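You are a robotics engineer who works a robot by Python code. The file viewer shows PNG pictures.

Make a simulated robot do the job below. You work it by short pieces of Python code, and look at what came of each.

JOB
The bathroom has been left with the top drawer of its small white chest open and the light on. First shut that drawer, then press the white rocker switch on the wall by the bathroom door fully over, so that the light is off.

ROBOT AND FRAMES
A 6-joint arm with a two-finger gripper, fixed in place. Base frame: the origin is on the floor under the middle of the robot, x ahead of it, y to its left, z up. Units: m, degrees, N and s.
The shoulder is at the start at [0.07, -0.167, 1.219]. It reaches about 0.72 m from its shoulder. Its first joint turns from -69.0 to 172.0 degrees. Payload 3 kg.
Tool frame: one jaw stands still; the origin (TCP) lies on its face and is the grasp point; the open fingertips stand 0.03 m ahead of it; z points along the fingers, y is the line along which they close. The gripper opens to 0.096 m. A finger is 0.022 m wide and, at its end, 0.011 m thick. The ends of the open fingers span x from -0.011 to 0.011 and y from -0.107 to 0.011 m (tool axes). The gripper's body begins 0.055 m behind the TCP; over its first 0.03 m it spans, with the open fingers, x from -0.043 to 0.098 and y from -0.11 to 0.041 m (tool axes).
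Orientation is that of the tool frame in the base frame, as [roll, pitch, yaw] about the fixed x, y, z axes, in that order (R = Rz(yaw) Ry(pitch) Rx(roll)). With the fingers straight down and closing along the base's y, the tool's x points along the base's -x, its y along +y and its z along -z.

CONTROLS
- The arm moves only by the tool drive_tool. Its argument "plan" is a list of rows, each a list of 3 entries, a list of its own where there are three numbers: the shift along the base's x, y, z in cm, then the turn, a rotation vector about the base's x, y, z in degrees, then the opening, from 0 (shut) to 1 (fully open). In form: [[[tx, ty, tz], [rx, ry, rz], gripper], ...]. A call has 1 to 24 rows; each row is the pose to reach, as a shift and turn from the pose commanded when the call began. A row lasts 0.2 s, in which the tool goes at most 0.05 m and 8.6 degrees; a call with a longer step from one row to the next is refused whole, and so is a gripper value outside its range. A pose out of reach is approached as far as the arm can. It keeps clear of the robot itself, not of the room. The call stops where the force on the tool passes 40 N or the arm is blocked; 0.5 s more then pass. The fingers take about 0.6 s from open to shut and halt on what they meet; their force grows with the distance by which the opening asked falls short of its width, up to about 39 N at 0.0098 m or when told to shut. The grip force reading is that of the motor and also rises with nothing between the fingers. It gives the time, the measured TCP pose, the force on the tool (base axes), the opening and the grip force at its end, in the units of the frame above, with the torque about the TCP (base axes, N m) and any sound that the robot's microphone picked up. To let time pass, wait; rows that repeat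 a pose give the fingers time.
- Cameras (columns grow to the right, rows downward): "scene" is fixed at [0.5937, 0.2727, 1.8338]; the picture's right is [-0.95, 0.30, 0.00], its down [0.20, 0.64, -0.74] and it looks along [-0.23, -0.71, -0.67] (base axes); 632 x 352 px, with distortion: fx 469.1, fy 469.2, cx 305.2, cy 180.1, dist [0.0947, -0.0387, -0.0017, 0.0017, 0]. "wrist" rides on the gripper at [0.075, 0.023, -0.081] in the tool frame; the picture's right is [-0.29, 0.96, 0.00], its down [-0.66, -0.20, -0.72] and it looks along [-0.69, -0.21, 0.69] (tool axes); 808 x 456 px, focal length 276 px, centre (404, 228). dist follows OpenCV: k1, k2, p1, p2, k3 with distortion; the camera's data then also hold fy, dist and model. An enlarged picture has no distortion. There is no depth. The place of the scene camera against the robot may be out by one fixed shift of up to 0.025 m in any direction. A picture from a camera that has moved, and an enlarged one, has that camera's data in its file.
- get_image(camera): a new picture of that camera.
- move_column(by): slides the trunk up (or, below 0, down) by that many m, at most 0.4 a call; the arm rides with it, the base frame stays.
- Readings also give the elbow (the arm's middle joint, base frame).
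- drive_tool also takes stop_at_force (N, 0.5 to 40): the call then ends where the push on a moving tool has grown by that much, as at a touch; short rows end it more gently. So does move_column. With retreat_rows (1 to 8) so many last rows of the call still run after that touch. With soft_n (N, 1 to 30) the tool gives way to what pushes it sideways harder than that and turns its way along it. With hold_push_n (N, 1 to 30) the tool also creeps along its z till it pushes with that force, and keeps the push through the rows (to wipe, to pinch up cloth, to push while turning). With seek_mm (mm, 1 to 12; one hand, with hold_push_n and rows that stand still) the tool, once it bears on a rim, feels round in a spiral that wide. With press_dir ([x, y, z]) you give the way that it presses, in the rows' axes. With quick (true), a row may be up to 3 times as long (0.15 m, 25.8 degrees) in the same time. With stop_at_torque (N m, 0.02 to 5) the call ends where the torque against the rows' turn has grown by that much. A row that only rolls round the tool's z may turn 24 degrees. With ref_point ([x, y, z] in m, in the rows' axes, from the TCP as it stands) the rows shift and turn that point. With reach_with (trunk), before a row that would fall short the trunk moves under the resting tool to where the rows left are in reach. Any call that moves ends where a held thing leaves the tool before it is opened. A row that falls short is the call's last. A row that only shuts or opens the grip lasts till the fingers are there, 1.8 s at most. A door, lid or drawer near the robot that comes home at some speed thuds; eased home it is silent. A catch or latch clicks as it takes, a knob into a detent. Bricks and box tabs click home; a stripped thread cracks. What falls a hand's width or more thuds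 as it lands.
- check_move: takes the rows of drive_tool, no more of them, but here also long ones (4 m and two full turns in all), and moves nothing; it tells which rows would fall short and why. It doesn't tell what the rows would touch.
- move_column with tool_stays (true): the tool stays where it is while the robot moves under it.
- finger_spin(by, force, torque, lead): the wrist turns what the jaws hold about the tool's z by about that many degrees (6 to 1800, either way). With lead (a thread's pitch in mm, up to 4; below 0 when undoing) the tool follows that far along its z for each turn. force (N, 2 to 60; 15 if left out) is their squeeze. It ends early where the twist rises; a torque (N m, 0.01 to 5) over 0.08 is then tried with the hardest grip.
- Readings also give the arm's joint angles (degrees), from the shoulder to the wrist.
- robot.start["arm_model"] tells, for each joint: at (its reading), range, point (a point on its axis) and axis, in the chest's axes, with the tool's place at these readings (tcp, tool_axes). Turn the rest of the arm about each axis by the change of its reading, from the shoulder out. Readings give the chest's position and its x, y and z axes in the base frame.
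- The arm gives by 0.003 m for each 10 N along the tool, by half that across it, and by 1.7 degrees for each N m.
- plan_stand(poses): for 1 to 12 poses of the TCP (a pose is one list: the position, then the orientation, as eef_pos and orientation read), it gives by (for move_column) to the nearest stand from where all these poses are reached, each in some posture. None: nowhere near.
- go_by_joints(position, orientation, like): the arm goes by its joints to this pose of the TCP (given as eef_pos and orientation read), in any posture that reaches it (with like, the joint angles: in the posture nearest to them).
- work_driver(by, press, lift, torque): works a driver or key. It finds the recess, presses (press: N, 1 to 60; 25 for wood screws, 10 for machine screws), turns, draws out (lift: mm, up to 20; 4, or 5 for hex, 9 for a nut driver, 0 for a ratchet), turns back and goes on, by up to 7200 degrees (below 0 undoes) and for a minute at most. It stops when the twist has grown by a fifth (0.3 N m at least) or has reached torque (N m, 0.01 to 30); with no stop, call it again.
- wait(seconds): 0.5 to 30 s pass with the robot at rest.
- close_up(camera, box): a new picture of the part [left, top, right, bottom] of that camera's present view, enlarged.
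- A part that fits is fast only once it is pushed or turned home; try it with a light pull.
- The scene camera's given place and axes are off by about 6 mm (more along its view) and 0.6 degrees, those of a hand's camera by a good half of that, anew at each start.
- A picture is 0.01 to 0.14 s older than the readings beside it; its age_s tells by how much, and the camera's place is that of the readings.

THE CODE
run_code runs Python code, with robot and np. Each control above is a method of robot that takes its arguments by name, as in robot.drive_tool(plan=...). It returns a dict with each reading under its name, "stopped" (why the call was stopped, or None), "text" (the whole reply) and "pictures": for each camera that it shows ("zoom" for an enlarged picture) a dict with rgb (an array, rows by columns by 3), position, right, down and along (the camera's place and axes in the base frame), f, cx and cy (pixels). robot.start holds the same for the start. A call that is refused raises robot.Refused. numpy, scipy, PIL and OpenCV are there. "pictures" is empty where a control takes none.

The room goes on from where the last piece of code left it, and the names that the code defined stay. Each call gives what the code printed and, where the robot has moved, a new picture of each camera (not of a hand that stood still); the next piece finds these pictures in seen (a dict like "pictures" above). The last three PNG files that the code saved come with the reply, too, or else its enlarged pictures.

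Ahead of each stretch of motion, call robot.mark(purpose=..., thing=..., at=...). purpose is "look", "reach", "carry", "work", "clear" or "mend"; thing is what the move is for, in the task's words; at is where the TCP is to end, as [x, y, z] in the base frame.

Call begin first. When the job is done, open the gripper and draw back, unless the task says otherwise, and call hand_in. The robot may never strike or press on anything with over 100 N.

Request:
begin()

```text
The code runs in /workdir/runs/start0.
clock: 0.0
eef_pos: [0.2494, -0.3522, 1.3219]
orientation: [179.9, 0.0, 179.9]
wrist_force: [0.7, -0.7, 0.4]
ft_torque: [0.0, 0.0, -0.03]
finger_gap: 0.0961
grip_force: 0.0
joint angles: [27.5, 145.2, 0.0, 105.4, 148.4, -104.6, 9.0]
elbow: [-0.0056, -0.3171, 1.4218]
trunk travel left (down, up): [-0.796, 0.144]
chest position: [-0.002, -0.0039, 1.2199]
chest axes: [[1.0, 0.0, 0.0004], [0.0, 1.0, 0.0023], [-0.0004, -0.0023, 1.0]]
at 0 s; pictures: scene, wrist
```

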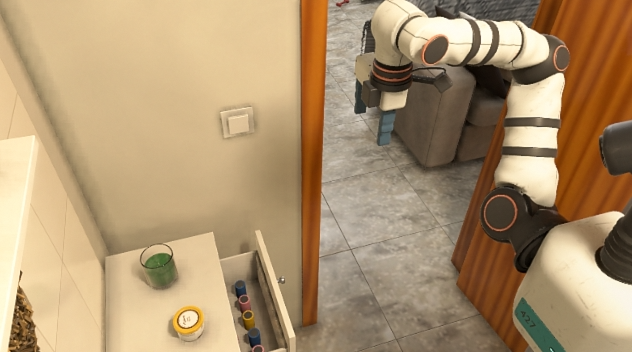

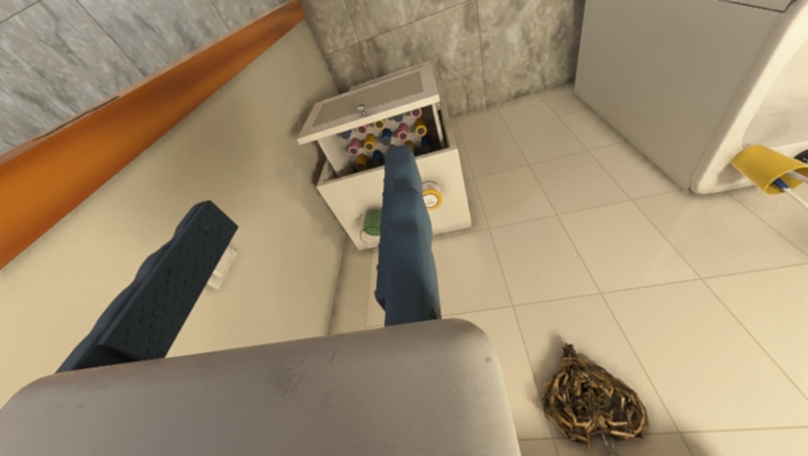

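```python
import numpy as np, json
from PIL import Image
s=robot.start
print({k:(v if k not in('pictures','text') else None) for k,v in s.items()})
for c,p in s['pictures'].items():
    print(c,{k:v for k,v in p.items() if k!='rgb'})
a=robot.close_up(camera='scene',box=[190,80,290,160])
print({k:v for k,v in a['pictures']['zoom'].items() if k!='rgb'}, a['pictures']['zoom']['rgb'].shape)
b=robot.close_up(camera='scene',box=[90,200,340,352])
c=robot.close_up(camera='wrist',box=[270,40,510,270])
```

```text
{'stopped': None, 'text': None, 'clock': 0.0, 'eef_pos': [0.2494, -0.3522, 1.3219], 'orientation': [179.9, 0.0, 179.9], 'wrist_force': [0.7, -0.7, 0.4], 'ft_torque': [0.0, 0.0, -0.03], 'finger_gap': 0.0961, 'grip_force': 0.0, 'joint angles': [27.5, 145.2, 0.0, 105.4, 148.4, -104.6, 9.0], 'elbow': [-0.0056, -0.3171, 1.4218], 'trunk travel left (down, up)': [-0.796, 0.144], 'chest position': [-0.002, -0.0039, 1.2199], 'chest axes': [[1.0, 0.0, 0.0004], [0.0, 1.0, 0.0023], [-0.0004, -0.0023, 1.0]], 'pictures': None, 'arm_model': {'at': [27.45, 145.17, 0.0, 105.41, 148.35, -104.56, 8.98], 'range': [[-66.0, 170.0], [-23.0, 147.0], [0.0, 0.0], [2.0, 144.0], [-164.0, 164.0], [-115.0, 115.0], [-172.0, 172.0]], 'point': [[0.0704, -0.0998, 0.0002], [0.0704, -0.1641, 0.0003], [0.0407, -0.2089, 0.0578], [-0.0044, -0.3136, 0.2046], [0.0721, -0.3159, 0.2483], [0.251, -0.3451, 0.293], [0.2509, -0.3453, 0.238]], 'axis': [[0.0, -1.0, 0.0023], [-0.8875, -0.0011, -0.4607], [0.0, 0.0, 0.0], [-0.2631, 0.822, 0.505], [0.9561, 0.1523, 0.2502], [0.1565, -0.9877, 0.0035], [-0.0006, -0.0036, -1.0]], 'slides': [False, False, False, False, False, False, False], 'tcp': [0.2509, -0.3458, 0.103], 'tool_axes': [[-1.0, -0.0003, 0.0006], [-0.0003, 1.0, -0.0036], [-0.0006, -0.0036, -1.0]]}}
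scene {'position': array([0.5937, 0.2727, 1.8338]), 'right': array([-0.9527,  0.304 ,  0.    ]), 'down': array([ 0.204 ,  0.6391, -0.7416]), 'along': array([-0.2255, -0.7065, -0.6709]), 'f': 469.1, 'cx': 305.2, 'cy': 180.1, 'fy': 469.2, 'dist': array([ 0.0947, -0.0387, -0.0017,  0.0017,  0.    ]), 'model': 'radial', 'age_s': 0.119}
wrist {'position': array([ 0.175 , -0.329 ,  1.4012]), 'right': array([2.934e-01, 9.559e-01, 5.000e-04]), 'down': array([ 0.6602, -0.203 ,  0.7231]), 'along': array([ 0.6913, -0.2119, -0.6908]), 'f': 275.9, 'cx': 404.0, 'cy': 228.0, 'age_s': 0.051}
{'position': array([0.5937, 0.2727, 1.8338]), 'right': array([-0.9527,  0.304 ,  0.    ]), 'down': array([ 0.204 ,  0.6391, -0.7416]), 'along': array([-0.2255, -0.7065, -0.6709]), 'f': 2069.6, 'cx': 602.4, 'cy': 438.9, 'age_s': 0.119} (351, 632, 3)
at 0 s; pictures: 002_zoom.png, 003_zoom.png, 004_zoom.png
```

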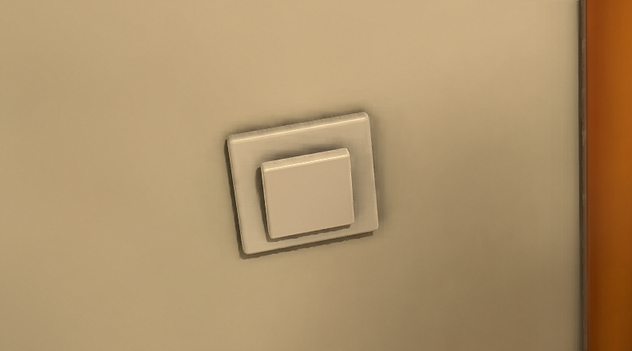

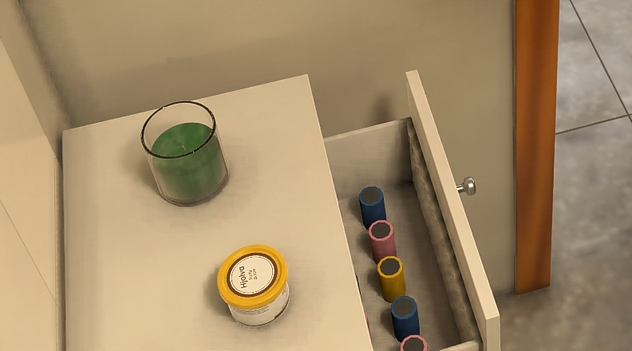

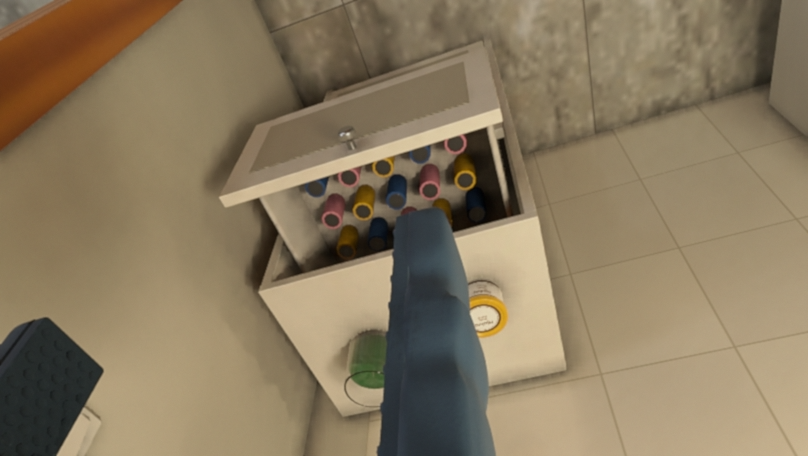

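```python
import cv2
Z1=a['pictures']['zoom'];Z2=b['pictures']['zoom'];Z3=c['pictures']['zoom']
S0=s['pictures']['scene'];W0=s['pictures']['wrist']
def ray(p,u,v):
    if 'dist' in p:
        K=np.array([[p['f'],0,p['cx']],[0,p.get('fy',p['f']),p['cy']],[0,0,1]])
        x,y=cv2.undistortPoints(np.array([[[u,v]]],float),K,np.array(p['dist']))[0,0]
    else:
        x,y=(u-p['cx'])/p['f'],(v-p['cy'])/p['f']
    d=x*np.array(p['right'])+y*np.array(p['down'])+np.array(p['along'])
    return np.array(p['position']),d/np.linalg.norm(d)
def tri(*obs):
    A=np.zeros((3,3));B=np.zeros(3);rs=[ray(*o) for o in obs]
    for o,d in rs:
        M=np.eye(3)-np.outer(d,d);A+=M;B+=M@o
    P=np.linalg.solve(A,B)
    return P.round(4),[round(float(np.linalg.norm(np.cross(P-o,d))),4) for o,d in rs]
def proj(p,P):
    q=np.array(P)-p['position'];x,y,z=q@p['right'],q@p['down'],q@p['along']
    if 'dist' in p:
        K=np.array([[p['f'],0,p['cx']],[0,p.get('fy',p['f']),p['cy']],[0,0,1]])
        return cv2.projectPoints(np.array([[x,y,z]]),np.zeros(3),np.zeros(3),K,np.array(p['dist']))[0][0,0]
    return np.array([p['cx']+p['f']*x/z,p['cy']+p['f']*y/z])
def onplane(p,u,v,ax,val):
    o,d=ray(p,u,v);return (o+d*(val-o[ax])/d[ax]).round(4)
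print('knob',tri((Z2,469,186),(Z3,346,135)))
print('front top far corner (outer)',tri((Z2,416,70),(Z3,220,197)))
print('front top far corner (inner)',tri((Z2,406,72),(Z3,224,207)))
print('front top near corner (outer)',tri((Z2,499,316),(Z3,500,109)))
print('front top near corner (inner)',tri((Z2,486,319),(Z3,502,122)))
print('chest top far front',tri((Z2,308,74),(Z3,259,291)))
print('chest top far back',tri((Z2,63,130),(Z3,343,417)))
print('jar',tri((Z2,252,273),(Z3,484,317)))
d=robot.close_up(camera='wrist',box=[180,220,270,300]);Z4=d['pictures']['zoom']
e=robot.close_up(camera='scene',box=[215,100,265,145]);Z5=e['pictures']['zoom']
f_=robot.close_up(camera='scene',box=[230,215,330,352]);Z6=f_['pictures']['zoom']
```

```text
knob (array([ 0.4137, -0.5108,  0.7287]), [0.0016, 0.0016])
front top far corner (outer) (array([ 0.4331, -0.6938,  0.7497]), [0.0001, 0.0001])
front top far corner (inner) (array([ 0.4467, -0.6962,  0.7489]), [0.0009, 0.0009])
front top near corner (outer) (array([ 0.4318, -0.3246,  0.7462]), [0.0018, 0.0018])
front top near corner (inner) (array([ 0.4464, -0.3252,  0.7469]), [0.002, 0.002])
chest top far front (array([ 0.5705, -0.7115,  0.7696]), [0.0002, 0.0002])
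chest top far back (array([ 0.8727, -0.7129,  0.7685]), [0.0002, 0.0002])
jar (array([ 0.6722, -0.4062,  0.8201]), [0.0015, 0.0015])
at 0 s; pictures: 005_zoom.png, 006_zoom.png, 007_zoom.png
```

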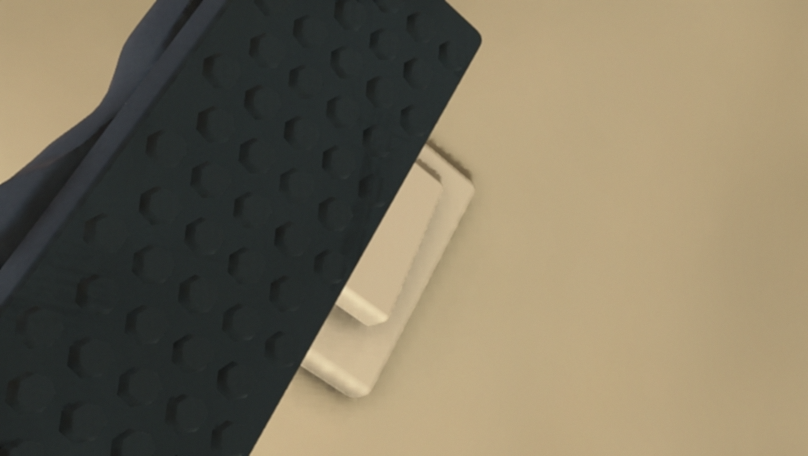

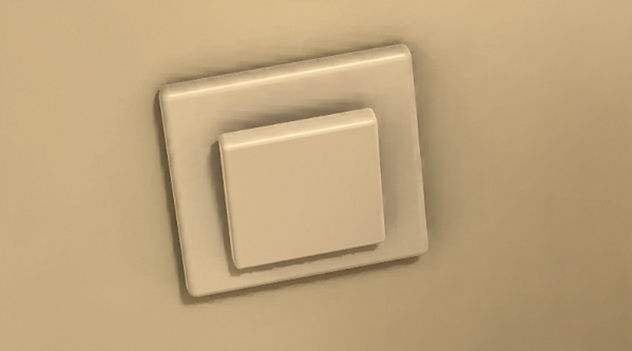

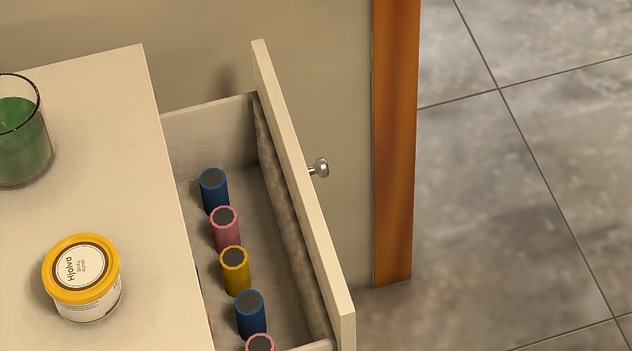

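```python
print('plate bottom +x',tri((Z5,191,295),(Z4,473,187)))
print('plate top +x',tri((Z5,162,96),(Z4,368,392)))
print('rocker bottom +x',tri((Z5,236,267),(Z4,441,186)))
print('rocker top +x front',tri((Z5,223,149),(Z4,387,317)))
print('rocker top +x back',tri((Z5,220,136),(Z4,370,326)))
for y in (-0.72,-0.73,-0.74,-0.75):
    print(y,[onplane(Z5,u,v,1,y) for u,v in [(162,96),(410,54),(427,254),(191,295)]])
    print('  r',[onplane(Z5,u,v,1,y) for u,v in [(223,149),(376,121),(384,241),(236,267)]])
print('door trim floor',onplane(Z6,374,288,2,0),onplane(Z6,411,280,2,0))
print('drawer front bottom',onplane(Z3,256,125,0,0.432),onplane(Z3,484,42,0,0.432))
print('panel',[onplane(Z3,u,v,0,0.432) for u,v in [(250,174),(272,126),(464,62),(469,102)]])
print('chest top near', onplane(Z3,537,215,2,0.769),onplane(Z3,566,370,2,0.769))
g=robot.close_up(camera='wrist',box=[290,55,450,150]);Z7=g['pictures']['zoom']
```

```text
plate bottom +x (array([ 0.4916, -0.776 ,  1.0562]), [0.001, 0.001])
plate top +x (array([ 0.4919, -0.7752,  1.139 ]), [0.0016, 0.0016])
rocker bottom +x (array([ 0.4756, -0.7686,  1.0698]), [0.0011, 0.0011])
rocker top +x front (array([ 0.4756, -0.761 ,  1.1239]), [0.0013, 0.0013])
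rocker top +x back (array([ 0.4755, -0.7659,  1.1262]), [0.0011, 0.0011])
-0.72 [array([ 0.4972, -0.72  ,  1.1774]), array([ 0.417 , -0.72  ,  1.1771]), array([ 0.4173, -0.72  ,  1.0978]), array([ 0.4971, -0.72  ,  1.0989])]
  r [array([ 0.4804, -0.72  ,  1.1536]), array([ 0.4301, -0.72  ,  1.154 ]), array([ 0.4314, -0.72  ,  1.1063]), array([ 0.4812, -0.72  ,  1.1068])]
-0.73 [array([ 0.4962, -0.73  ,  1.1708]), array([ 0.4152, -0.73  ,  1.1705]), array([ 0.4156, -0.73  ,  1.0904]), array([ 0.4962, -0.73  ,  1.0915])]
  r [array([ 0.4792, -0.73  ,  1.1468]), array([ 0.4285, -0.73  ,  1.1472]), array([ 0.4297, -0.73  ,  1.0989]), array([ 0.4801, -0.73  ,  1.0994])]
-0.74 [array([ 0.4953, -0.74  ,  1.1642]), array([ 0.4135, -0.74  ,  1.1639]), array([ 0.4138, -0.74  ,  1.0829]), array([ 0.4952, -0.74  ,  1.0841])]
  r [array([ 0.4781, -0.74  ,  1.1399]), array([ 0.4268, -0.74  ,  1.1403]), array([ 0.4281, -0.74  ,  1.0916]), array([ 0.479 , -0.74  ,  1.0921])]
-0.75 [array([ 0.4943, -0.75  ,  1.1576]), array([ 0.4117, -0.75  ,  1.1573]), array([ 0.412 , -0.75  ,  1.0755]), array([ 0.4942, -0.75  ,  1.0767])]
  r [array([ 0.4769, -0.75  ,  1.1331]), array([ 0.4252, -0.75  ,  1.1335]), array([ 0.4265, -0.75  ,  1.0843]), array([ 0.4778, -0.75  ,  1.0848])]
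door trim floor [ 0.2755 -0.7639  0.    ] [ 0.2118 -0.7592  0.    ]
drawer front bottom [ 0.432  -0.6972  0.5233] [ 0.432  -0.3274  0.4961]
panel [array([ 0.432 , -0.6599,  0.709 ]), array([ 0.432 , -0.6625,  0.5523]), array([ 0.432 , -0.3601,  0.5528]), array([ 0.432 , -0.36  ,  0.7005])]
chest top near [ 0.5669 -0.3076  0.769 ] [ 0.8671 -0.3075  0.769 ]
at 0 s; pictures: 008_zoom.png
```

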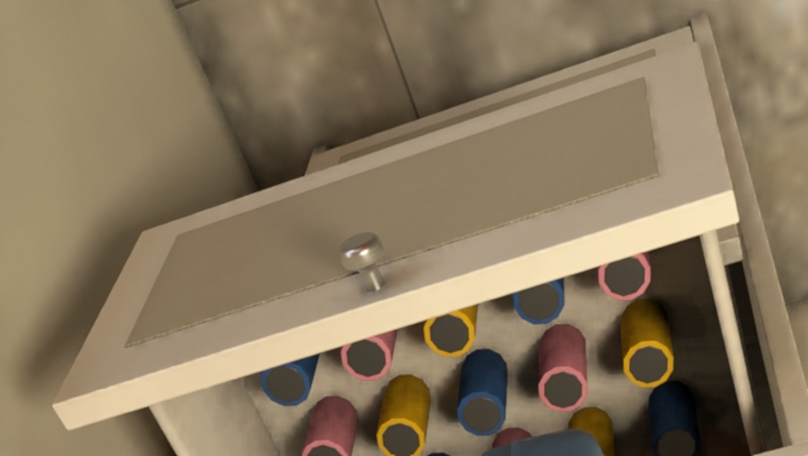

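```python
from scipy.spatial.transform import Rotation as Rot, Slerp
from scipy.optimize import least_squares
AM=s['arm_model']
def fk(q,chest):
    pts=[np.array(p,float) for p in AM['point']];axs=[np.array(p,float) for p in AM['axis']]
    tcp=np.array(AM['tcp'],float);R=np.array(AM['tool_axes'],float).T
    for i in range(7):
        if np.linalg.norm(axs[i])<.5: continue
        r=Rot.from_rotvec(axs[i]/np.linalg.norm(axs[i])*np.radians(q[i]-AM['at'][i])).as_matrix()
        for j in range(i+1,7):
            pts[j]=pts[i]+r@(pts[j]-pts[i]);axs[j]=r@axs[j]
        tcp=pts[i]+r@(tcp-pts[i]);R=r@R
    return tcp+chest,R,[p+chest for p in pts]
idx=[0,1,3,4,5,6]
lo=np.array(AM['range'])[idx,0];hi=np.array(AM['range'])[idx,1]
def ik(P,R,q0,chest):
    def f(x):
        q=np.zeros(7);q[idx]=x;p,r,_=fk(q,chest)
        return np.r_[(p-P),0.2*Rot.from_matrix(r@R.T).as_rotvec()]
    r=least_squares(f,np.clip(np.array(q0,float)[idx],lo+1e-3,hi-1e-3),bounds=(lo,hi),xtol=1e-10,gtol=1e-12,ftol=1e-10)
    q=np.zeros(7);q[idx]=r.x
    return q,np.linalg.norm(r.fun)
def E(o): return Rot.from_euler('xyz',o,degrees=True).as_matrix()
def eul(R): return Rot.from_matrix(R).as_euler('xyz',degrees=True)
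def rv(v): return Rot.from_rotvec(np.radians(v)).as_matrix()
Rdown=np.diag([-1.,1,-1])
ch0=np.array(s['chest position'])
def allik(P,R,chest,n=40):
    rng=np.random.default_rng(0);out=[]
    for k in range(n):
        q0=np.zeros(7);q0[idx]=rng.uniform(lo,hi)
        q,e=ik(P,R,q0,chest)
        if e<1e-3 and not any(np.abs(q-o).max()<2 for o in out): out.append(q)
    return out
for dz in(-0.15,-0.25):
  ch=ch0+[0,0,dz]
  Rd=rv([0,-45,0])@Rdown
  for P in ([0.38,-0.47,0.74],[0.545,-0.47,0.74]):
    print(dz,P)
    for q in allik(np.array(P),Rd,ch): print('   ',q.round(0),fk(q,ch)[2][3].round(3))
  for name,Rs in (('cam below',rv([0,0,-65])@rv([0,-85,0])@Rdown),('cam -x',rv([0,0,25])@rv([-85,0,0])@Rdown)):
    P=np.array([0.45,-0.768,1.115])-0.03*Rs[:,2]
    print(dz,name,P.round(3),Rs[:,2].round(2))
    for q in allik(P,Rs,ch): print('   ',q.round(0),fk(q,ch)[2][3].round(3))
```

```text
-0.15 [0.38, -0.47, 0.74]
-0.15 [0.545, -0.47, 0.74]
    [  27.   44.    0.   39. -106.   44.  129.] [ 0.179 -0.352  0.916]
    [ 23.  39.   0.  65.  49. -51. -20.] [ 0.175 -0.333  0.894]
-0.15 cam below [ 0.437 -0.741  1.118] [ 0.42 -0.9  -0.09]
    [ 56.  56.   0.  48. -16. -39.  41.] [ 0.206 -0.386  1.012]
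    [ -33.  122.    0.   40. -124.   24. -101.] [ 0.165 -0.392  1.171]
    [-29. 109.   0.  57.  18. -34. 109.] [ 0.134 -0.416  1.132]
-0.15 cam -x [ 0.437 -0.741  1.118] [ 0.42 -0.9  -0.09]
    [ 56.  56.   0.  48. -16. -39. -49.] [ 0.206 -0.386  1.012]
    [-29. 109.   0.  57.  18. -34.  19.] [ 0.134 -0.416  1.132]
    [ -33.  121.    0.   40. -124.   24.  169.] [ 0.165 -0.392  1.171]
-0.25 [0.38, -0.47, 0.74]
-0.25 [0.545, -0.47, 0.74]
    [  28.   54.    0.   56. -111.   56.  147.] [ 0.164 -0.381  0.847]
    [-54. 125.   0.  84.  84.   8.  42.] [ 0.207 -0.382  1.037]
    [ 24.  48.   0.  81.  51. -63.  -8.] [ 0.165 -0.362  0.82 ]
    [ -59.  136.    0.   62. -151.  -20.  -71.] [ 0.245 -0.349  1.044]
-0.25 cam below [ 0.437 -0.741  1.118] [ 0.42 -0.9  -0.09]
    [-29. 120.   0.  48.  45. -29.  88.] [ 0.157 -0.394  1.074]
    [ -37.  125.    0.   18.  -73.   23. -151.] [ 0.182 -0.382  1.075]
    [ 95.  47.   0.  24. -32. -36.  24.] [ 0.243 -0.361  1.015]
-0.25 cam -x [ 0.437 -0.741  1.118] [ 0.42 -0.9  -0.09]
    [-37. 125.   0.  18. -73.  23. 119.] [ 0.182 -0.382  1.075]
    [ 95.  47.   0.  24. -32. -36. -66.] [ 0.243 -0.361  1.015]
    [-29. 120.   0.  48.  46. -29.  -2.] [ 0.157 -0.394  1.074]
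at 0 s; pictures: none, as the robot has not moved
```

```python
import time
PT=np.array(AM['point'],float);AX=np.array(AM['axis'],float);AT=np.array(AM['at'],float)
def rod(a,t):
    K=np.array([[0,-a[2],a[1]],[a[2],0,-a[0]],[-a[1],a[0],0]]);return np.eye(3)+np.sin(t)*K+(1-np.cos(t))*K@K
TA=np.array(AM['tool_axes'],float).T;TC=np.array(AM['tcp'],float)
def fk2(q,chest):
    R=np.eye(3);t=np.zeros(3);ps=[];as_=[]
    for i in idx:
        a=AX[i]/np.linalg.norm(AX[i]);ps.append(R@PT[i]+t+chest);as_.append(R@a)
        r=rod(a,np.radians(q[i]-AT[i]));t=t+R@(PT[i]-r@PT[i]);R=R@r
    return R@TC+t+chest,R@TA,np.array(ps),np.array(as_)
def ik2(P,R,q0,chest,it=25):
    q=np.array(q0,float)
    for k in range(it):
        p,r,ps,as_=fk2(q,chest)
        e=np.r_[P-p,0.2*cv2.Rodrigues(R@r.T)[0][:,0]]
        J=np.r_[np.cross(as_,p-ps).T,0.2*as_.T]
        if np.linalg.norm(e)<2e-4: break
        dq=np.degrees(J.T@np.linalg.solve(J@J.T+1e-5*np.eye(6),e));m=np.abs(dq).max()
        if m>8:dq*=8/m
        q[idx]=np.clip(q[idx]+dq,lo,hi)
    return q,np.linalg.norm(e),np.linalg.svd(J,compute_uv=False)[-1]
def track(q,P0,R0,P1,R1,chest,n=14):
    w=cv2.Rodrigues(R1@R0.T)[0][:,0];qs=[q];sm=9
    for t in np.linspace(0,1,n+1)[1:]:
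        q,e,sv=ik2(P0+(P1-P0)*t,cv2.Rodrigues(w*t)[0]@R0,q,chest);qs.append(q);sm=min(sm,sv)
        if e>1e-3: return None,np.array(qs),t
    return q,np.array(qs),sm
q0=np.array(s['joint angles']);P0=np.array(s['eef_pos']);R0=E(s['orientation'])
res=[];t0=time.time()
for dz in(-0.2,-0.25,-0.3,-0.35,-0.4):
  ch=ch0+[0,0,dz]
  for tilt in(20,30,45,60):
    for yaw in(0,-20,-40):
      for roll in (0,-45,45):
        Rd=rv([0,0,yaw])@rv([0,-tilt,0])@Rdown@rv([0,0,roll])
        A=np.array([0.40,-0.47,0.72])-0.03*Rd[:,2];B=A+[0.17,0,0]
        q,qs,sm=track(q0,P0+[0,0,dz],R0,A,Rd,ch)
        if q is None: continue
        q2,qs2,sm2=track(q,A,Rd,B,Rd,ch,6)
        if q2 is None: continue
        tot=np.abs(np.diff(np.r_[qs,qs2],axis=0)).sum()
        res.append((dz,tilt,yaw,roll,q,q2))
        print(dz,tilt,yaw,roll,q.round(0),q2.round(0),round(tot),round(min(sm,sm2),3))
print(time.time()-t0)
```

```text
1.2749943733215332
at 0 s; pictures: none, as the robot has not moved
```

```python
print(fk2(q0,ch0)[0],P0)
for dz in (-0.2,-0.3,-0.4,-0.5,-0.55):
  ch=ch0+[0,0,dz]
  for tilt in (0,25,45):
    Rd=rv([0,-tilt,0])@Rdown
    A=np.array([0.40,-0.47,0.72])-0.03*Rd[:,2]
    q,qs,sm=track(q0,P0+[0,0,dz],R0,A,Rd,ch)
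    print(dz,tilt,q is not None,round(sm,3),qs[-1].round(0))
Rd=rv([0,-45,0])@Rdown
Rs=rv([0,0,25])@rv([-85,0,0])@Rdown
r=robot.plan_stand(poses=[[0.38,-0.47,0.74,*eul(Rd)],[0.55,-0.47,0.74,*eul(Rd)],[0.437,-0.741,1.118,*eul(Rs)]]);print(r['text'])
r=robot.check_move(plan=[[[13,-12,-33],[0,-45,0],0],[[30,-12,-33],[0,-45,0],0]]);print(r['text'])
r=robot.check_move(plan=[[[13,-12,-18],[0,-45,0],0],[[30,-12,-18],[0,-45,0],0]]);print(r['text'])
```

```text
[ 0.24863473 -0.34957375  1.32312849] [ 0.2494 -0.3522  1.3219]
-0.2 0 False 0.286 [  34.  105.    0.  116.  119. -113.   28.]
-0.2 25 False 0.214 [  47.   99.    0.  119.  119. -115.   34.]
-0.2 45 False 0.214 [  46.  104.    0.  122.  119. -108.   32.]
-0.3 0 False 0.5 [  30.   96.    0.  112.  108. -115.   24.]
-0.3 25 False 0.286 [  47.   97.    0.  117.  116. -115.   32.]
-0.3 45 False 0.214 [  47.  105.    0.  118.  122. -115.   31.]
-0.4 0 True 0.044 [-19. 132.   0.  81. 134. -77.  -7.]
-0.4 25 False 0.429 [  40.  103.    0.  113.  114. -112.   24.]
-0.4 45 False 0.286 [  53.   97.    0.  117.  116. -115.   32.]
-0.5 0 True 0.044 [-22. 143.   0.  60. 146. -92. -17.]
-0.5 25 True 0.024 [ 22. 111.   0.  96. 110. -85.   6.]
-0.5 45 False 0.5 [  53.   94.    0.  113.  106. -115.   25.]
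-0.55 0 False 0.929 [ -22.  147.    0.   51.  150. -102.  -20.]
-0.55 25 True 0.043 [ 11. 129.   0.  84. 131. -80.  -5.]
-0.55 45 False 0.714 [  54.   92.    0.  107.   99. -111.   19.]
by: None
would fall short: row 1, 2 (row 1: joint 5 at its end (1 is at the shoulder); short by 0.311 m and 38.0 degrees; another posture of the arm reaches the last pose; with reach_with the robot looks for a place from which the rows are in reach)
would fall short: row 1, 2 (row 1: joint 5 at its end (1 is at the shoulder); short by 0.183 m and 33.0 degrees; another posture of the arm reaches the last pose; with reach_with the robot looks for a place from which the rows are in reach)
at 0 s; pictures: scene, wrist
```

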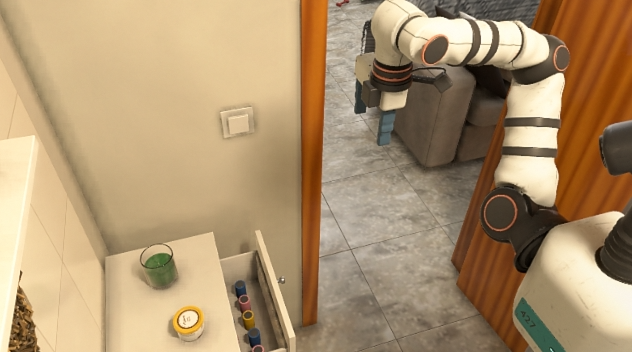

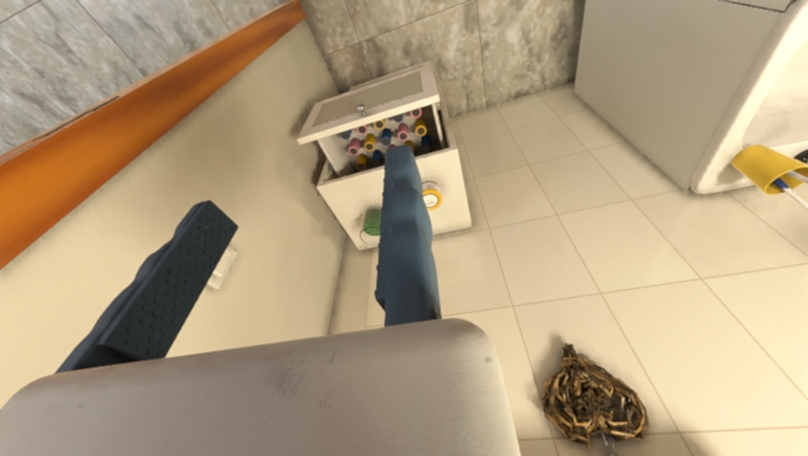

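```python
def margin(qs):
    qs=np.atleast_2d(qs)[:,idx];return min((qs-lo).min(),(hi-qs).min())
out=[]
for br,seed,dzs in (('low',[-10,130,0,80,125,-75,0],(-0.35,-0.4,-0.45,-0.5,-0.55)),('high',[23,45,0,75,50,-55,-15],(-0.04,-0.06,-0.08,-0.1,-0.12,-0.15))):
  for dz in dzs:
    ch=ch0+[0,0,dz];o=[]
    for y in(-0.47,-0.44):
     for tilt in(20,25,30,35,45):
      for side in(0,-10,-20,-30):
        Rd=rv([0,-tilt,0])@rv([side,0,0])@Rdown
        A=np.array([0.40,y,0.72])-0.03*Rd[:,2];B=A+[0.17,0,0]
        q,e,sv=ik2(A,Rd,seed,ch,60)
        if e>1e-3: continue
        q2,qs2,sm2=track(q,A,Rd,B,Rd,ch,6)
        if q2 is None: continue
        o.append((round(min(sv,sm2),3),round(margin(qs2)),y,tilt,side,q.round(0),q2.round(0)))
    o.sort(key=lambda x:-x[0]);print(br,dz,len(o))
    for x in [x for x in o if x[1]>5 and x[3]>=25][:5]:print('   ',*x)
```

```text
low -0.35 0
low -0.4 0
low -0.45 0
low -0.5 0
low -0.55 0
high -0.04 13
    0.039 41 -0.44 45 -10 [-24.  38.   0.  89.  13. -22.  24.] [ 27.  22.   0.  43.  25. -27. -16.]
    0.037 31 -0.44 35 -20 [-17.  31.   0.  91.   0. -43.  24.] [ 34.  17.   0.  33.  -6. -33.   5.]
    0.033 36 -0.44 45 -20 [-21.  30.   0.  86. -13. -27.  40.] [ 27.  17.   0.  38.  -9. -21.  14.]
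    0.031 32 -0.44 35 -10 [-20.  40.   0.  92.  22. -39.  15.] [ 37.  21.   0.  34.  19. -37. -16.]
    0.024 24 -0.47 45 -20 [-21.  34.   0.  82.  -9. -23.  39.] [ 34.  20.   0.  26.  -2. -16.   5.]
high -0.06 22
    0.054 41 -0.44 35 -20 [-19.  34.   0.  96.   2. -46.  26.] [ 31.  18.   0.  44.  -4. -40.   4.]
    0.049 43 -0.44 35 -10 [-23.  44.   0.  97.  22. -40.  20.] [ 32.  22.   0.  45.  18. -43. -12.]
    0.047 39 -0.44 45 -10 [-27.  42.   0.  93.  11. -23.  30.] [ 24.  24.   0.  52.  23. -33. -11.]
    0.046 41 -0.44 45 -20 [-24.  34.   0.  92. -11. -31.  41.] [ 23.  18.   0.  48.  -6. -28.  12.]
    0.044 36 -0.44 30 -20 [-16.  34.   0.  96.   6. -54.  20.] [ 36.  17.   0.  38.  -4. -44.   1.]
high -0.08 29
    0.065 42 -0.44 35 -20 [-21.  38.   0. 101.   4. -49.  29.] [ 29.  19.   0.  52.  -2. -45.   3.]
    0.058 40 -0.44 35 -10 [-26.  50.   0. 101.  23. -40.  26.] [ 30.  24.   0.  52.  18. -48. -10.]
    0.057 41 -0.44 30 -20 [-18.  38.   0. 101.   8. -57.  23.] [ 33.  18.   0.  47.  -3. -50.   1.]
    0.056 39 -0.44 45 -20 [-27.  38.   0.  97.  -9. -34.  43.] [ 21.  19.   0.  56.  -4. -34.  11.]
    0.053 42 -0.47 35 -20 [-22.  44.   0.  97.   9. -45.  29.] [ 33.  22.   0.  44.   2. -42.  -1.]
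high -0.1 35
    0.061 38 -0.44 35 -30 [-18.  30.   0. 102. -11. -58.  30.] [ 28.  15.   0.  52. -21. -48.  16.]
    0.06 39 -0.44 30 -20 [-20.  42.   0. 105.  11. -59.  26.] [ 32.  19.   0.  53.  -1. -55.   0.]
    0.06 39 -0.44 35 -20 [-24.  43.   0. 105.   6. -52.  32.] [ 27.  20.   0.  58.  -1. -51.   3.]
    0.059 37 -0.44 30 -30 [-14.  30.   0. 102.  -8. -65.  24.] [ 33.  14.   0.  48. -20. -52.  12.]
    0.055 41 -0.47 35 -30 [-19.  37.   0.  99.  -6. -55.  33.] [ 31.  18.   0.  46. -17. -44.  14.]
high -0.12 27
    0.068 37 -0.44 35 -30 [-19.  34.   0. 107.  -8. -62.  31.] [ 28.  15.   0.  58. -18. -53.  14.]
    0.066 38 -0.44 30 -30 [-15.  33.   0. 106.  -5. -68.  25.] [ 32.  15.   0.  54. -18. -57.  10.]
    0.062 41 -0.47 35 -30 [-21.  41.   0. 103.  -3. -58.  35.] [ 30.  19.   0.  53. -15. -49.  11.]
    0.06 39 -0.44 45 -30 [-25.  35.   0. 105. -19. -49.  46.] [ 21.  16.   0.  62. -22. -43.  24.]
    0.059 41 -0.47 30 -30 [-17.  40.   0. 103.   0. -64.  28.] [ 34.  18.   0.  48. -15. -53.   8.]
high -0.15 16
    0.054 33 -0.44 25 -30 [-12.  36.   0. 111.   1. -80.  21.] [ 36.  15.   0.  56. -17. -66.   4.]
    0.051 32 -0.44 30 -30 [-17.  39.   0. 112.  -1. -73.  27.] [ 31.  16.   0.  61. -16. -63.   7.]
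    0.049 31 -0.44 35 -30 [-21.  41.   0. 113.  -4. -67.  34.] [ 27.  16.   0.  65. -16. -59.  11.]
    0.049 33 -0.44 45 -30 [-28.  42.   0. 111. -15. -54.  50.] [ 20.  18.   0.  70. -18. -49.  20.]
    0.047 36 -0.47 25 -30 [-14.  45.   0. 108.   7. -75.  25.] [ 38.  18.   0.  50. -13. -63.   2.]
at 0 s; pictures: none, as the robot has not moved
```

```python
dz=-0.10;ch=ch0+[0,0,dz]
Rd=rv([0,-35,0])@rv([-20,0,0])@Rdown
print(Rd.round(3),eul(Rd))
A=np.array([0.395,-0.455,0.715])-0.03*Rd[:,2];B=A+[0.175,0,0]
qA,e,sv=ik2(A,Rd,[-24,43,0,105,6,-52,32],ch,60);print(A,qA.round(1),e,sv)
qB,qs,sm=track(qA,A,Rd,B,Rd,ch,8);print(qs.round(0),sm)
for t in np.linspace(0,1,11):
    q=q0+(qA-q0)*t;p,r,ps,_=fk2(q,ch0)
    L=A+[0,0,0.1]-P0;dd=np.linalg.norm(np.cross(p-P0,L/np.linalg.norm(L)))
    print(round(t,1),'tcp',p.round(3),'z',r[:,2].round(2),'f2',(p+r@[0,-0.107,0.03]).round(3),'elb',ps[2].round(2),'wr',ps[4].round(2),round(dd,3))
print()
for yaw in (15,20,25,30):
 for pitch in (0,10,20,30):
  for roll in (0,45,90):
    Rs=rv([0,0,yaw])@rv([-(90-pitch),0,0])@Rdown@rv([0,0,roll])
    C=np.array([0.45,-0.71,1.115])-0.03*Rs[:,2];D=C+[0,-0.06,0]
    Bk=B+[-0.05,0,0.03]
    qk,_,_=track(qB,B,Rd,Bk,Rd,ch,3)
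    qC,qs,sm=track(qk,Bk,Rd,C,Rs,ch,20)
    if qC is None: print(yaw,pitch,roll,'fail',sm);continue
    qD,qs2,sm2=track(qC,C,Rs,D,Rs,ch,4)
    if qD is None: print(yaw,pitch,roll,'fail2',sm2);continue
    print(yaw,pitch,roll,qC.round(0),qD.round(0),round(sm,3),round(sm2,3),round(np.abs(np.diff(qs,axis=0)).sum()),round(np.degrees(Rot.from_matrix(Rs@Rd.T).magnitude())))
```

```text
[[-0.819  0.196  0.539]
 [ 0.     0.94  -0.342]
 [-0.574 -0.28  -0.77 ]] [-160.   35. -180.]
[ 0.37883043 -0.4447394   0.73809253] [-25.8  46.6   0.  103.1   7.7 -47.8  34.5] 2.821427601224473e-06 0.05739634341895797
[[-26.  47.   0. 103.   8. -48.  34.]
 [-18.  41.   0.  99.   9. -51.  27.]
 [-11.  37.   0.  95.   9. -53.  20.]
 [ -4.  33.   0.  90.   9. -54.  15.]
 [  3.  30.   0.  85.   8. -54.  11.]
 [  9.  28.   0.  78.   6. -54.   8.]
 [ 15.  25.   0.  71.   5. -53.   5.]
 [ 22.  23.   0.  63.   3. -51.   3.]
 [ 29.  21.   0.  53.   1. -48.   1.]] 0.06769004935510665
0.0 tcp [ 0.249 -0.35   1.323] z [-0. -0. -1.] f2 [ 0.249 -0.457  1.293] elb [-0.01 -0.32  1.42] wr [ 0.25 -0.35  1.51] 0.002
0.1 tcp [ 0.294 -0.391  1.289] z [ 0.05 -0.07 -1.  ] f2 [ 0.293 -0.5    1.266] elb [ 0.02 -0.35  1.4 ] wr [ 0.29 -0.38  1.48] 0.046
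0.2 tcp [ 0.337 -0.426  1.247] z [ 0.11 -0.12 -0.99] f2 [ 0.335 -0.536  1.23 ] elb [ 0.05 -0.38  1.37] wr [ 0.32 -0.4   1.43] 0.086
0.3 tcp [ 0.375 -0.454  1.199] z [ 0.17 -0.16 -0.97] f2 [ 0.372 -0.565  1.186] elb [ 0.07 -0.4   1.34] wr [ 0.34 -0.42  1.38] 0.115
0.4 tcp [ 0.405 -0.475  1.146] z [ 0.23 -0.2  -0.95] f2 [ 0.401 -0.586  1.137] elb [ 0.09 -0.42  1.29] wr [ 0.36 -0.44  1.33] 0.133
0.5 tcp [ 0.425 -0.489  1.09 ] z [ 0.29 -0.23 -0.93] f2 [ 0.421 -0.6    1.084] elb [ 0.1  -0.43  1.25] wr [ 0.37 -0.44  1.27] 0.139
0.6 tcp [ 0.436 -0.495  1.033] z [ 0.35 -0.26 -0.9 ] f2 [ 0.431 -0.606  1.03 ] elb [ 0.09 -0.43  1.2 ] wr [ 0.37 -0.44  1.2 ] 0.132
0.7 tcp [ 0.435 -0.493  0.977] z [ 0.41 -0.29 -0.87] f2 [ 0.43  -0.604  0.977] elb [ 0.08 -0.42  1.15] wr [ 0.36 -0.44  1.14] 0.114
0.8 tcp [ 0.425 -0.484  0.925] z [ 0.46 -0.31 -0.83] f2 [ 0.419 -0.595  0.927] elb [ 0.07 -0.41  1.11] wr [ 0.34 -0.43  1.08] 0.085
0.9 tcp [ 0.406 -0.468  0.878] z [ 0.5  -0.33 -0.8 ] f2 [ 0.4   -0.579  0.883] elb [ 0.04 -0.39  1.08] wr [ 0.31 -0.41  1.03] 0.046
1.0 tcp [ 0.379 -0.445  0.838] z [ 0.54 -0.34 -0.77] f2 [ 0.374 -0.556  0.845] elb [ 0.01 -0.36  1.05] wr [ 0.28 -0.38  0.98] 0.0

15 0 0 [ 35.  53.   0.  63. -35. -54. -20.] [ 53.  51.   0.  34. -50. -35. -15.] 0.053 0.03 177 74
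15 0 45 [ 35.  53.   0.  63. -35. -54.  25.] [ 53.  51.   0.  34. -50. -35.  30.] 0.053 0.03 167 62
15 0 90 [ 35.  53.   0.  63. -35. -54.  70.] [ 53.  51.   0.  34. -50. -35.  75.] 0.045 0.03 225 76
15 10 0 [ 43.  51.   0.  63. -24. -61. -35.] [ 63.  49.   0.  34. -35. -42. -35.] 0.052 0.031 188 66
15 10 45 [ 43.  51.   0.  63. -24. -61.  10.] [ 63.  49.   0.  34. -35. -42.  10.] 0.05 0.031 167 54
15 10 90 [ 43.  51.   0.  63. -24. -61.  55.] [ 63.  49.   0.  34. -35. -42.  55.] 0.043 0.031 209 72
15 20 0 [ 55.  49.   0.  58. -19. -68. -46.] [ 82.  47.   0.  19. -36. -44. -46.] 0.05 0.015 210 58
15 20 45 [ 55.  49.   0.  58. -19. -68.  -1.] [ 82.  47.   0.  19. -36. -44.  -1.] 0.049 0.015 187 46
15 20 90 [ 55.  49.   0.  58. -19. -68.  44.] [ 82.  47.   0.  19. -36. -44.  44.] 0.043 0.015 217 68
15 30 0 fail2 0.75
15 30 45 fail2 0.75
15 30 90 fail2 0.75
20 0 0 [ 27.  58.   0.  68. -27. -52. -19.] [ 46.  55.   0.  41. -39. -33. -19.] 0.047 0.035 161 74
20 0 45 [ 27.  58.   0.  68. -27. -52.  26.] [ 46.  55.   0.  41. -39. -33.  26.] 0.042 0.035 160 60
20 0 90 [ 27.  58.   0.  68. -27. -52.  71.] [ 46.  55.   0.  41. -39. -33.  71.] 0.03 0.035 226 73
20 10 0 [ 36.  57.   0.  69. -15. -60. -34.] [ 56.  53.   0.  42. -23. -42. -41.] 0.046 0.037 171 66
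20 10 45 [ 36.  57.   0.  69. -15. -60.  11.] [ 56.  53.   0.  42. -23. -42.   4.] 0.04 0.037 157 51
20 10 90 [ 36.  57.   0.  69. -15. -60.  56.] [ 56.  53.   0.  42. -23. -42.  49.] 0.028 0.037 209 68
20 20 0 [ 49.  53.   0.  64. -10. -67. -48.] [ 73.  50.   0.  31. -21. -47. -55.] 0.046 0.026 195 58
20 20 45 [ 49.  53.   0.  64. -10. -67.  -3.] [ 73.  50.   0.  31. -21. -47. -10.] 0.041 0.026 177 43
20 20 90 [ 49.  53.   0.  64. -10. -67.  42.] [ 73.  50.   0.  31. -21. -47.  35.] 0.032 0.026 220 64
20 30 0 fail2 1.0
20 30 45 fail2 1.0
20 30 90 fail2 1.0
25 0 0 [ 17.  66.   0.  72. -19. -49. -13.] [ 40.  58.   0.  47. -29. -30. -22.] 0.031 0.037 143 74
25 0 45 [ 17.  66.   0.  72. -19. -49.  32.] [ 40.  58.   0.  47. -29. -30.  23.] 0.023 0.037 171 58
25 0 90 fail 0.7000000000000001
25 10 0 [ 27.  64.   0.  74.  -5. -57. -31.] [ 50.  57.   0.  48. -12. -41. -46.] 0.032 0.038 153 66
25 10 45 [ 27.  64.   0.  74.  -5. -57.  14.] [ 50.  57.   0.  48. -12. -41.  -1.] 0.022 0.038 158 48
25 10 90 fail 0.7000000000000001
25 20 0 [ 43.  59.   0.  69.   0. -66. -48.] [ 68.  53.   0.  38.  -9. -48. -62.] 0.037 0.031 184 59
25 20 45 [ 43.  59.   0.  69.   0. -66.  -3.] [ 68.  53.   0.  38.  -9. -48. -17.] 0.029 0.031 176 40
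25 20 90 [ 43.  59.   0.  69.   0. -66.  42.] [ 68.  53.   0.  38.  -9. -48.  28.] 0.014 0.031 248 60
25 30 0 fail2 1.0
25 30 45 fail2 1.0
25 30 90 fail2 1.0
30 0 0 fail 0.9
30 0 45 fail 0.7000000000000001
30 0 90 fail 0.55
30 10 0 fail 0.9
30 10 45 fail 0.7000000000000001
30 10 90 fail 0.55
30 20 0 [ 35.  66.   0.  74.  11. -63. -47.] [ 63.  56.   0.  43.   1. -49. -68.] 0.023 0.032 182 60
30 20 45 [ -4.  96.   0.  78.  31. -50.  32.] [-30. 111.   0.  56.  49. -27.  37.] 0.0 0.036 189 37
30 20 90 fail 0.6000000000000001
30 30 0 fail2 1.0
30 30 45 fail2 1.0
30 30 90 fail2 1.0
at 0 s; pictures: none, as the robot has not moved
```

```python
robot.mark(purpose='reach',thing='top drawer of the small white chest',at=A.round(3).tolist())
r=robot.go_by_joints(position=(A+[0,0,0.10]).tolist(),orientation=eul(Rd).tolist(),like=qA.tolist())
print(r['text'])
```

```text
clock: 3.8
eef_pos: [0.3779, -0.4441, 0.8389]
orientation: [-160.3, 35.0, 180.0]
wrist_force: [-0.7, 0.8, 0.7]
ft_torque: [-0.01, 0.04, -0.01]
finger_gap: 0.0961
grip_force: 0.0
joint angles: [-27.3, 48.3, 0.0, 104.2, 7.9, -47.7, 36.2]
elbow: [0.0148, -0.3635, 1.0494]
trunk travel left (down, up): [-0.796, 0.144]
chest position: [-0.0018, -0.0042, 1.2199]
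chest axes: [[1.0, 0.0, 0.0002], [0.0, 1.0, 0.0025], [-0.0002, -0.0025, 1.0]]
at 4 s; pictures: scene, wrist
```

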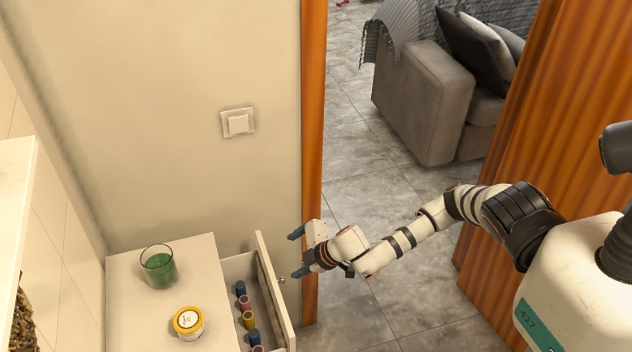

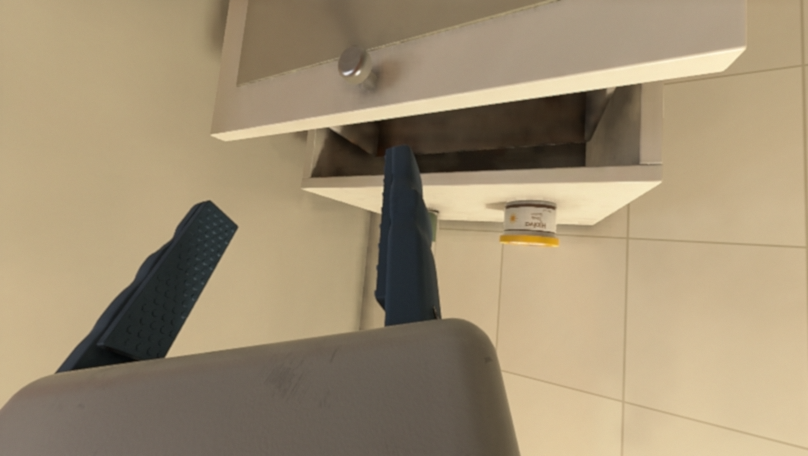

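```python
W1=seen['wrist'];S1=seen['scene']
print('knob',tri((Z2,469,186),(Z3,346,135),(W1,354,65)))
print('front far outer',tri((Z2,416,70),(Z3,220,197),(W1,211,134)))
print('front near outer',tri((Z2,499,316),(Z3,500,109),(W1,746,47)))
print('front near inner',tri((Z2,486,319),(Z3,502,122),(W1,724,71)))
print('chest far front',tri((Z2,308,74),(Z3,259,291),(W1,302,189)))
print('chest near front',tri((Z3,537,215),(W1,662,181)))
print('panel top',onplane(W1,237,86,0,0.432),onplane(W1,550,1,0,0.432))
print('top underside',onplane(W1,662,164,0,0.569))
z=robot.close_up(camera='wrist',box=[540,30,780,220]);Z8=z['pictures']['zoom']
z=robot.close_up(camera='scene',box=[240,200,400,310]);Z9=z['pictures']['zoom']
```

```text
knob (array([ 0.4136, -0.5086,  0.7343]), [0.0027, 0.0021, 0.0017])
front far outer (array([ 0.4324, -0.6902,  0.7556]), [0.002, 0.0016, 0.0014])
front near outer (array([ 0.4316, -0.3228,  0.7532]), [0.0032, 0.0031, 0.0022])
front near inner (array([ 0.4459, -0.3233,  0.7542]), [0.0033, 0.0034, 0.0022])
chest far front (array([ 0.5688, -0.7062,  0.7771]), [0.0021, 0.003, 0.0019])
chest near front (array([ 0.5619, -0.3078,  0.777 ]), [0.0001, 0.0001])
panel top [ 0.432  -0.66    0.7128] [ 0.432  -0.3965  0.7113]
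top underside [ 0.569  -0.3057  0.7607]
at 4 s; pictures: 015_zoom.png, 016_zoom.png
```

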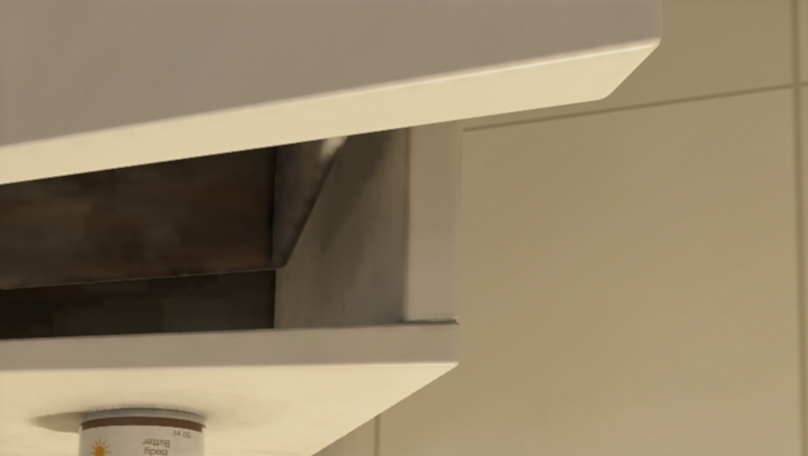

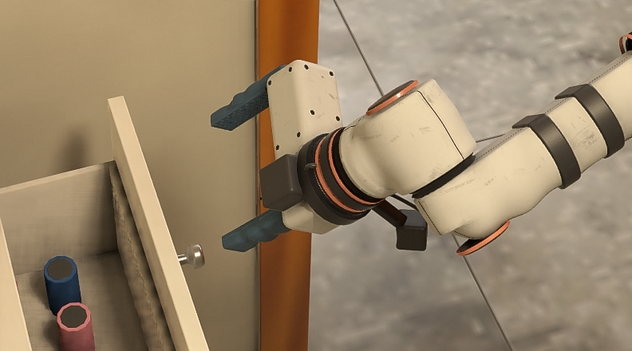

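```python
robot.mark(purpose='reach',thing='top drawer of the small white chest',at=[0.394,-0.445,0.749])
r=robot.move_column(by=-0.07);print(r['eef_pos'],r['stopped'])
d=(0.749-r['eef_pos'][2])*100
plan=[[[x,0,d*f],[0,0,0],0] for x,f in((0,.25),(0.1,.5),(0.3,.72),(0.6,.88),(1.0,.97),(1.5,1))]
r=robot.drive_tool(plan=plan);print(r['text'])
push=[[[x,0,0],[0,0,0],0] for x in np.linspace(0,15.6,25)[1:]]
print(robot.check_move(plan=push)['text'])
```

```text
[0.3802, -0.4448, 0.7697] None
clock: 6.8
eef_pos: [0.3942, -0.445, 0.7477]
orientation: [-160.1, 34.7, 179.6]
wrist_force: [0.1, -0.7, 0.3]
ft_torque: [0.01, 0.01, 0.01]
finger_gap: 0.0
grip_force: 27.0
joint angles: [-18.4, 39.0, 0.0, 97.1, 6.6, -48.3, 26.1]
elbow: [0.0343, -0.3342, 0.9474]
joints allow a turn about the tool's z of: [140.0, -190.0]
trunk travel left (down, up): [-0.726, 0.214]
chest position: [0.0005, -0.0039, 1.1483]
chest axes: [[1.0, 0.0, -0.0001], [0.0, 1.0, 0.0024], [0.0001, -0.0024, 1.0]]
every row is in reach
at 7 s; pictures: scene, wrist
```

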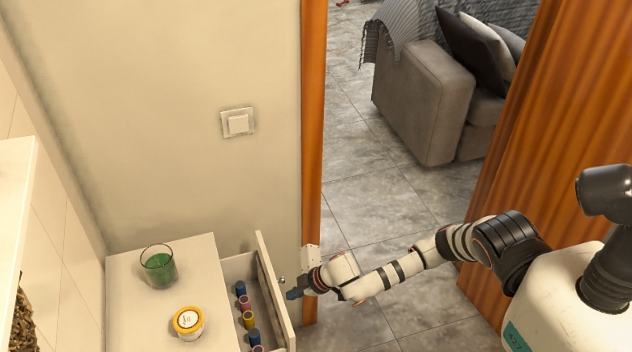

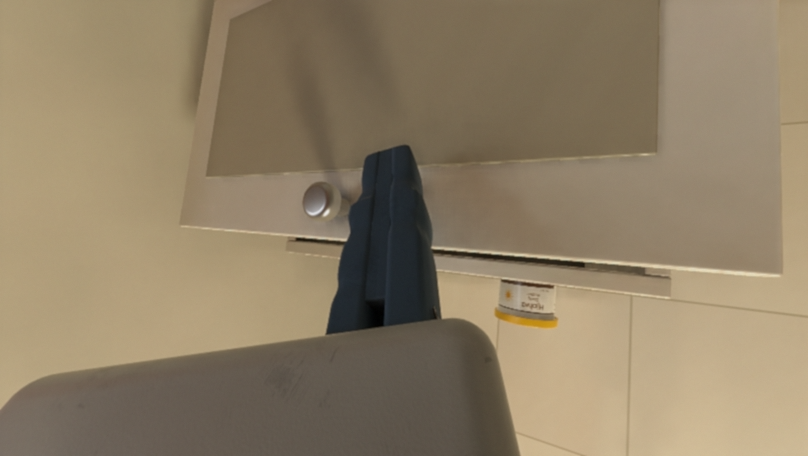

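```python
W2=seen['wrist']
robot.mark(purpose='work',thing='top drawer of the small white chest',at=[0.541,-0.445,0.748])
xs=[0.4,0.8,1.2,1.7,3,5,7,9,11,12.5,13.0,13.35,13.65,13.9,14.1,14.3,14.5,14.7,14.9,15.1,15.3,15.5,15.7]
r=robot.drive_tool(plan=[[[x,0,0],[0,0,0],0] for x in xs],stop_at_force=14);print(r['text'])
```

```text
clock: 13.5
eef_pos: [0.5267, -0.4443, 0.7474]
orientation: [-159.9, 34.1, 179.6]
wrist_force: [-7.0, -0.8, 1.8]
ft_torque: [-0.04, 0.14, 0.0]
finger_gap: 0.0
grip_force: 26.8
joint angles: [21.8, 21.9, 0.0, 59.3, 1.2, -48.0, 4.0]
elbow: [0.1854, -0.2629, 0.93]
joints allow a turn about the tool's z of: [170.0, -170.0]
trunk travel left (down, up): [-0.726, 0.214]
chest position: [-0.0012, -0.0018, 1.1498]
chest axes: [[1.0, 0.0004, 0.0011], [-0.0004, 1.0, 0.002], [-0.0011, -0.002, 1.0]]
heard: thud
stopped in row 16: the force on the tool changed by as much as was asked; the commanded pose now lies on the row's line, as far along as the tool got
at 14 s; pictures: scene, wrist
```

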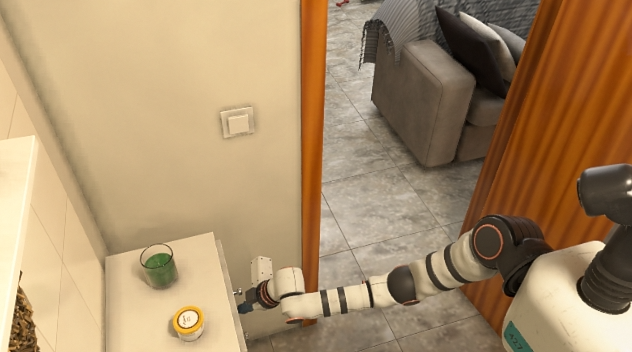

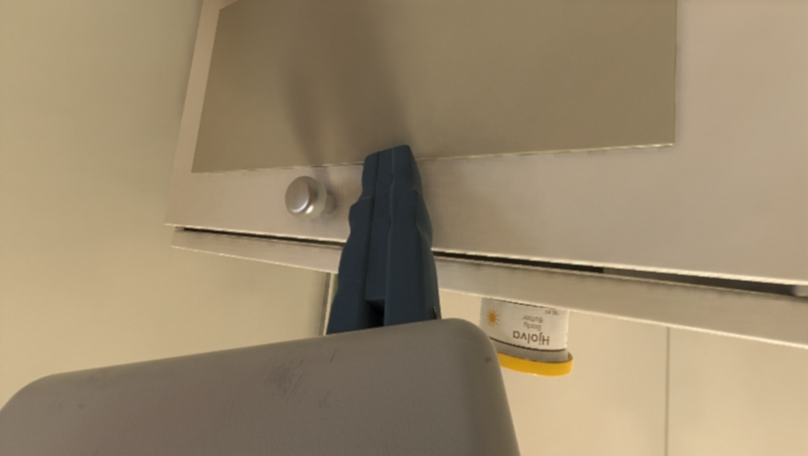

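```python
W3=seen['wrist'];S3=seen['scene']
z=robot.close_up(camera='scene',box=[170,220,300,352]);Z10=z['pictures']['zoom']
z=robot.close_up(camera='scene',box=[195,222,255,267]);Z11=z['pictures']['zoom']
z=robot.close_up(camera='wrist',box=[130,160,290,280]);Z12=z['pictures']['zoom']
```

```text
at 14 s; pictures: 023_zoom.png, 024_zoom.png, 025_zoom.png
```

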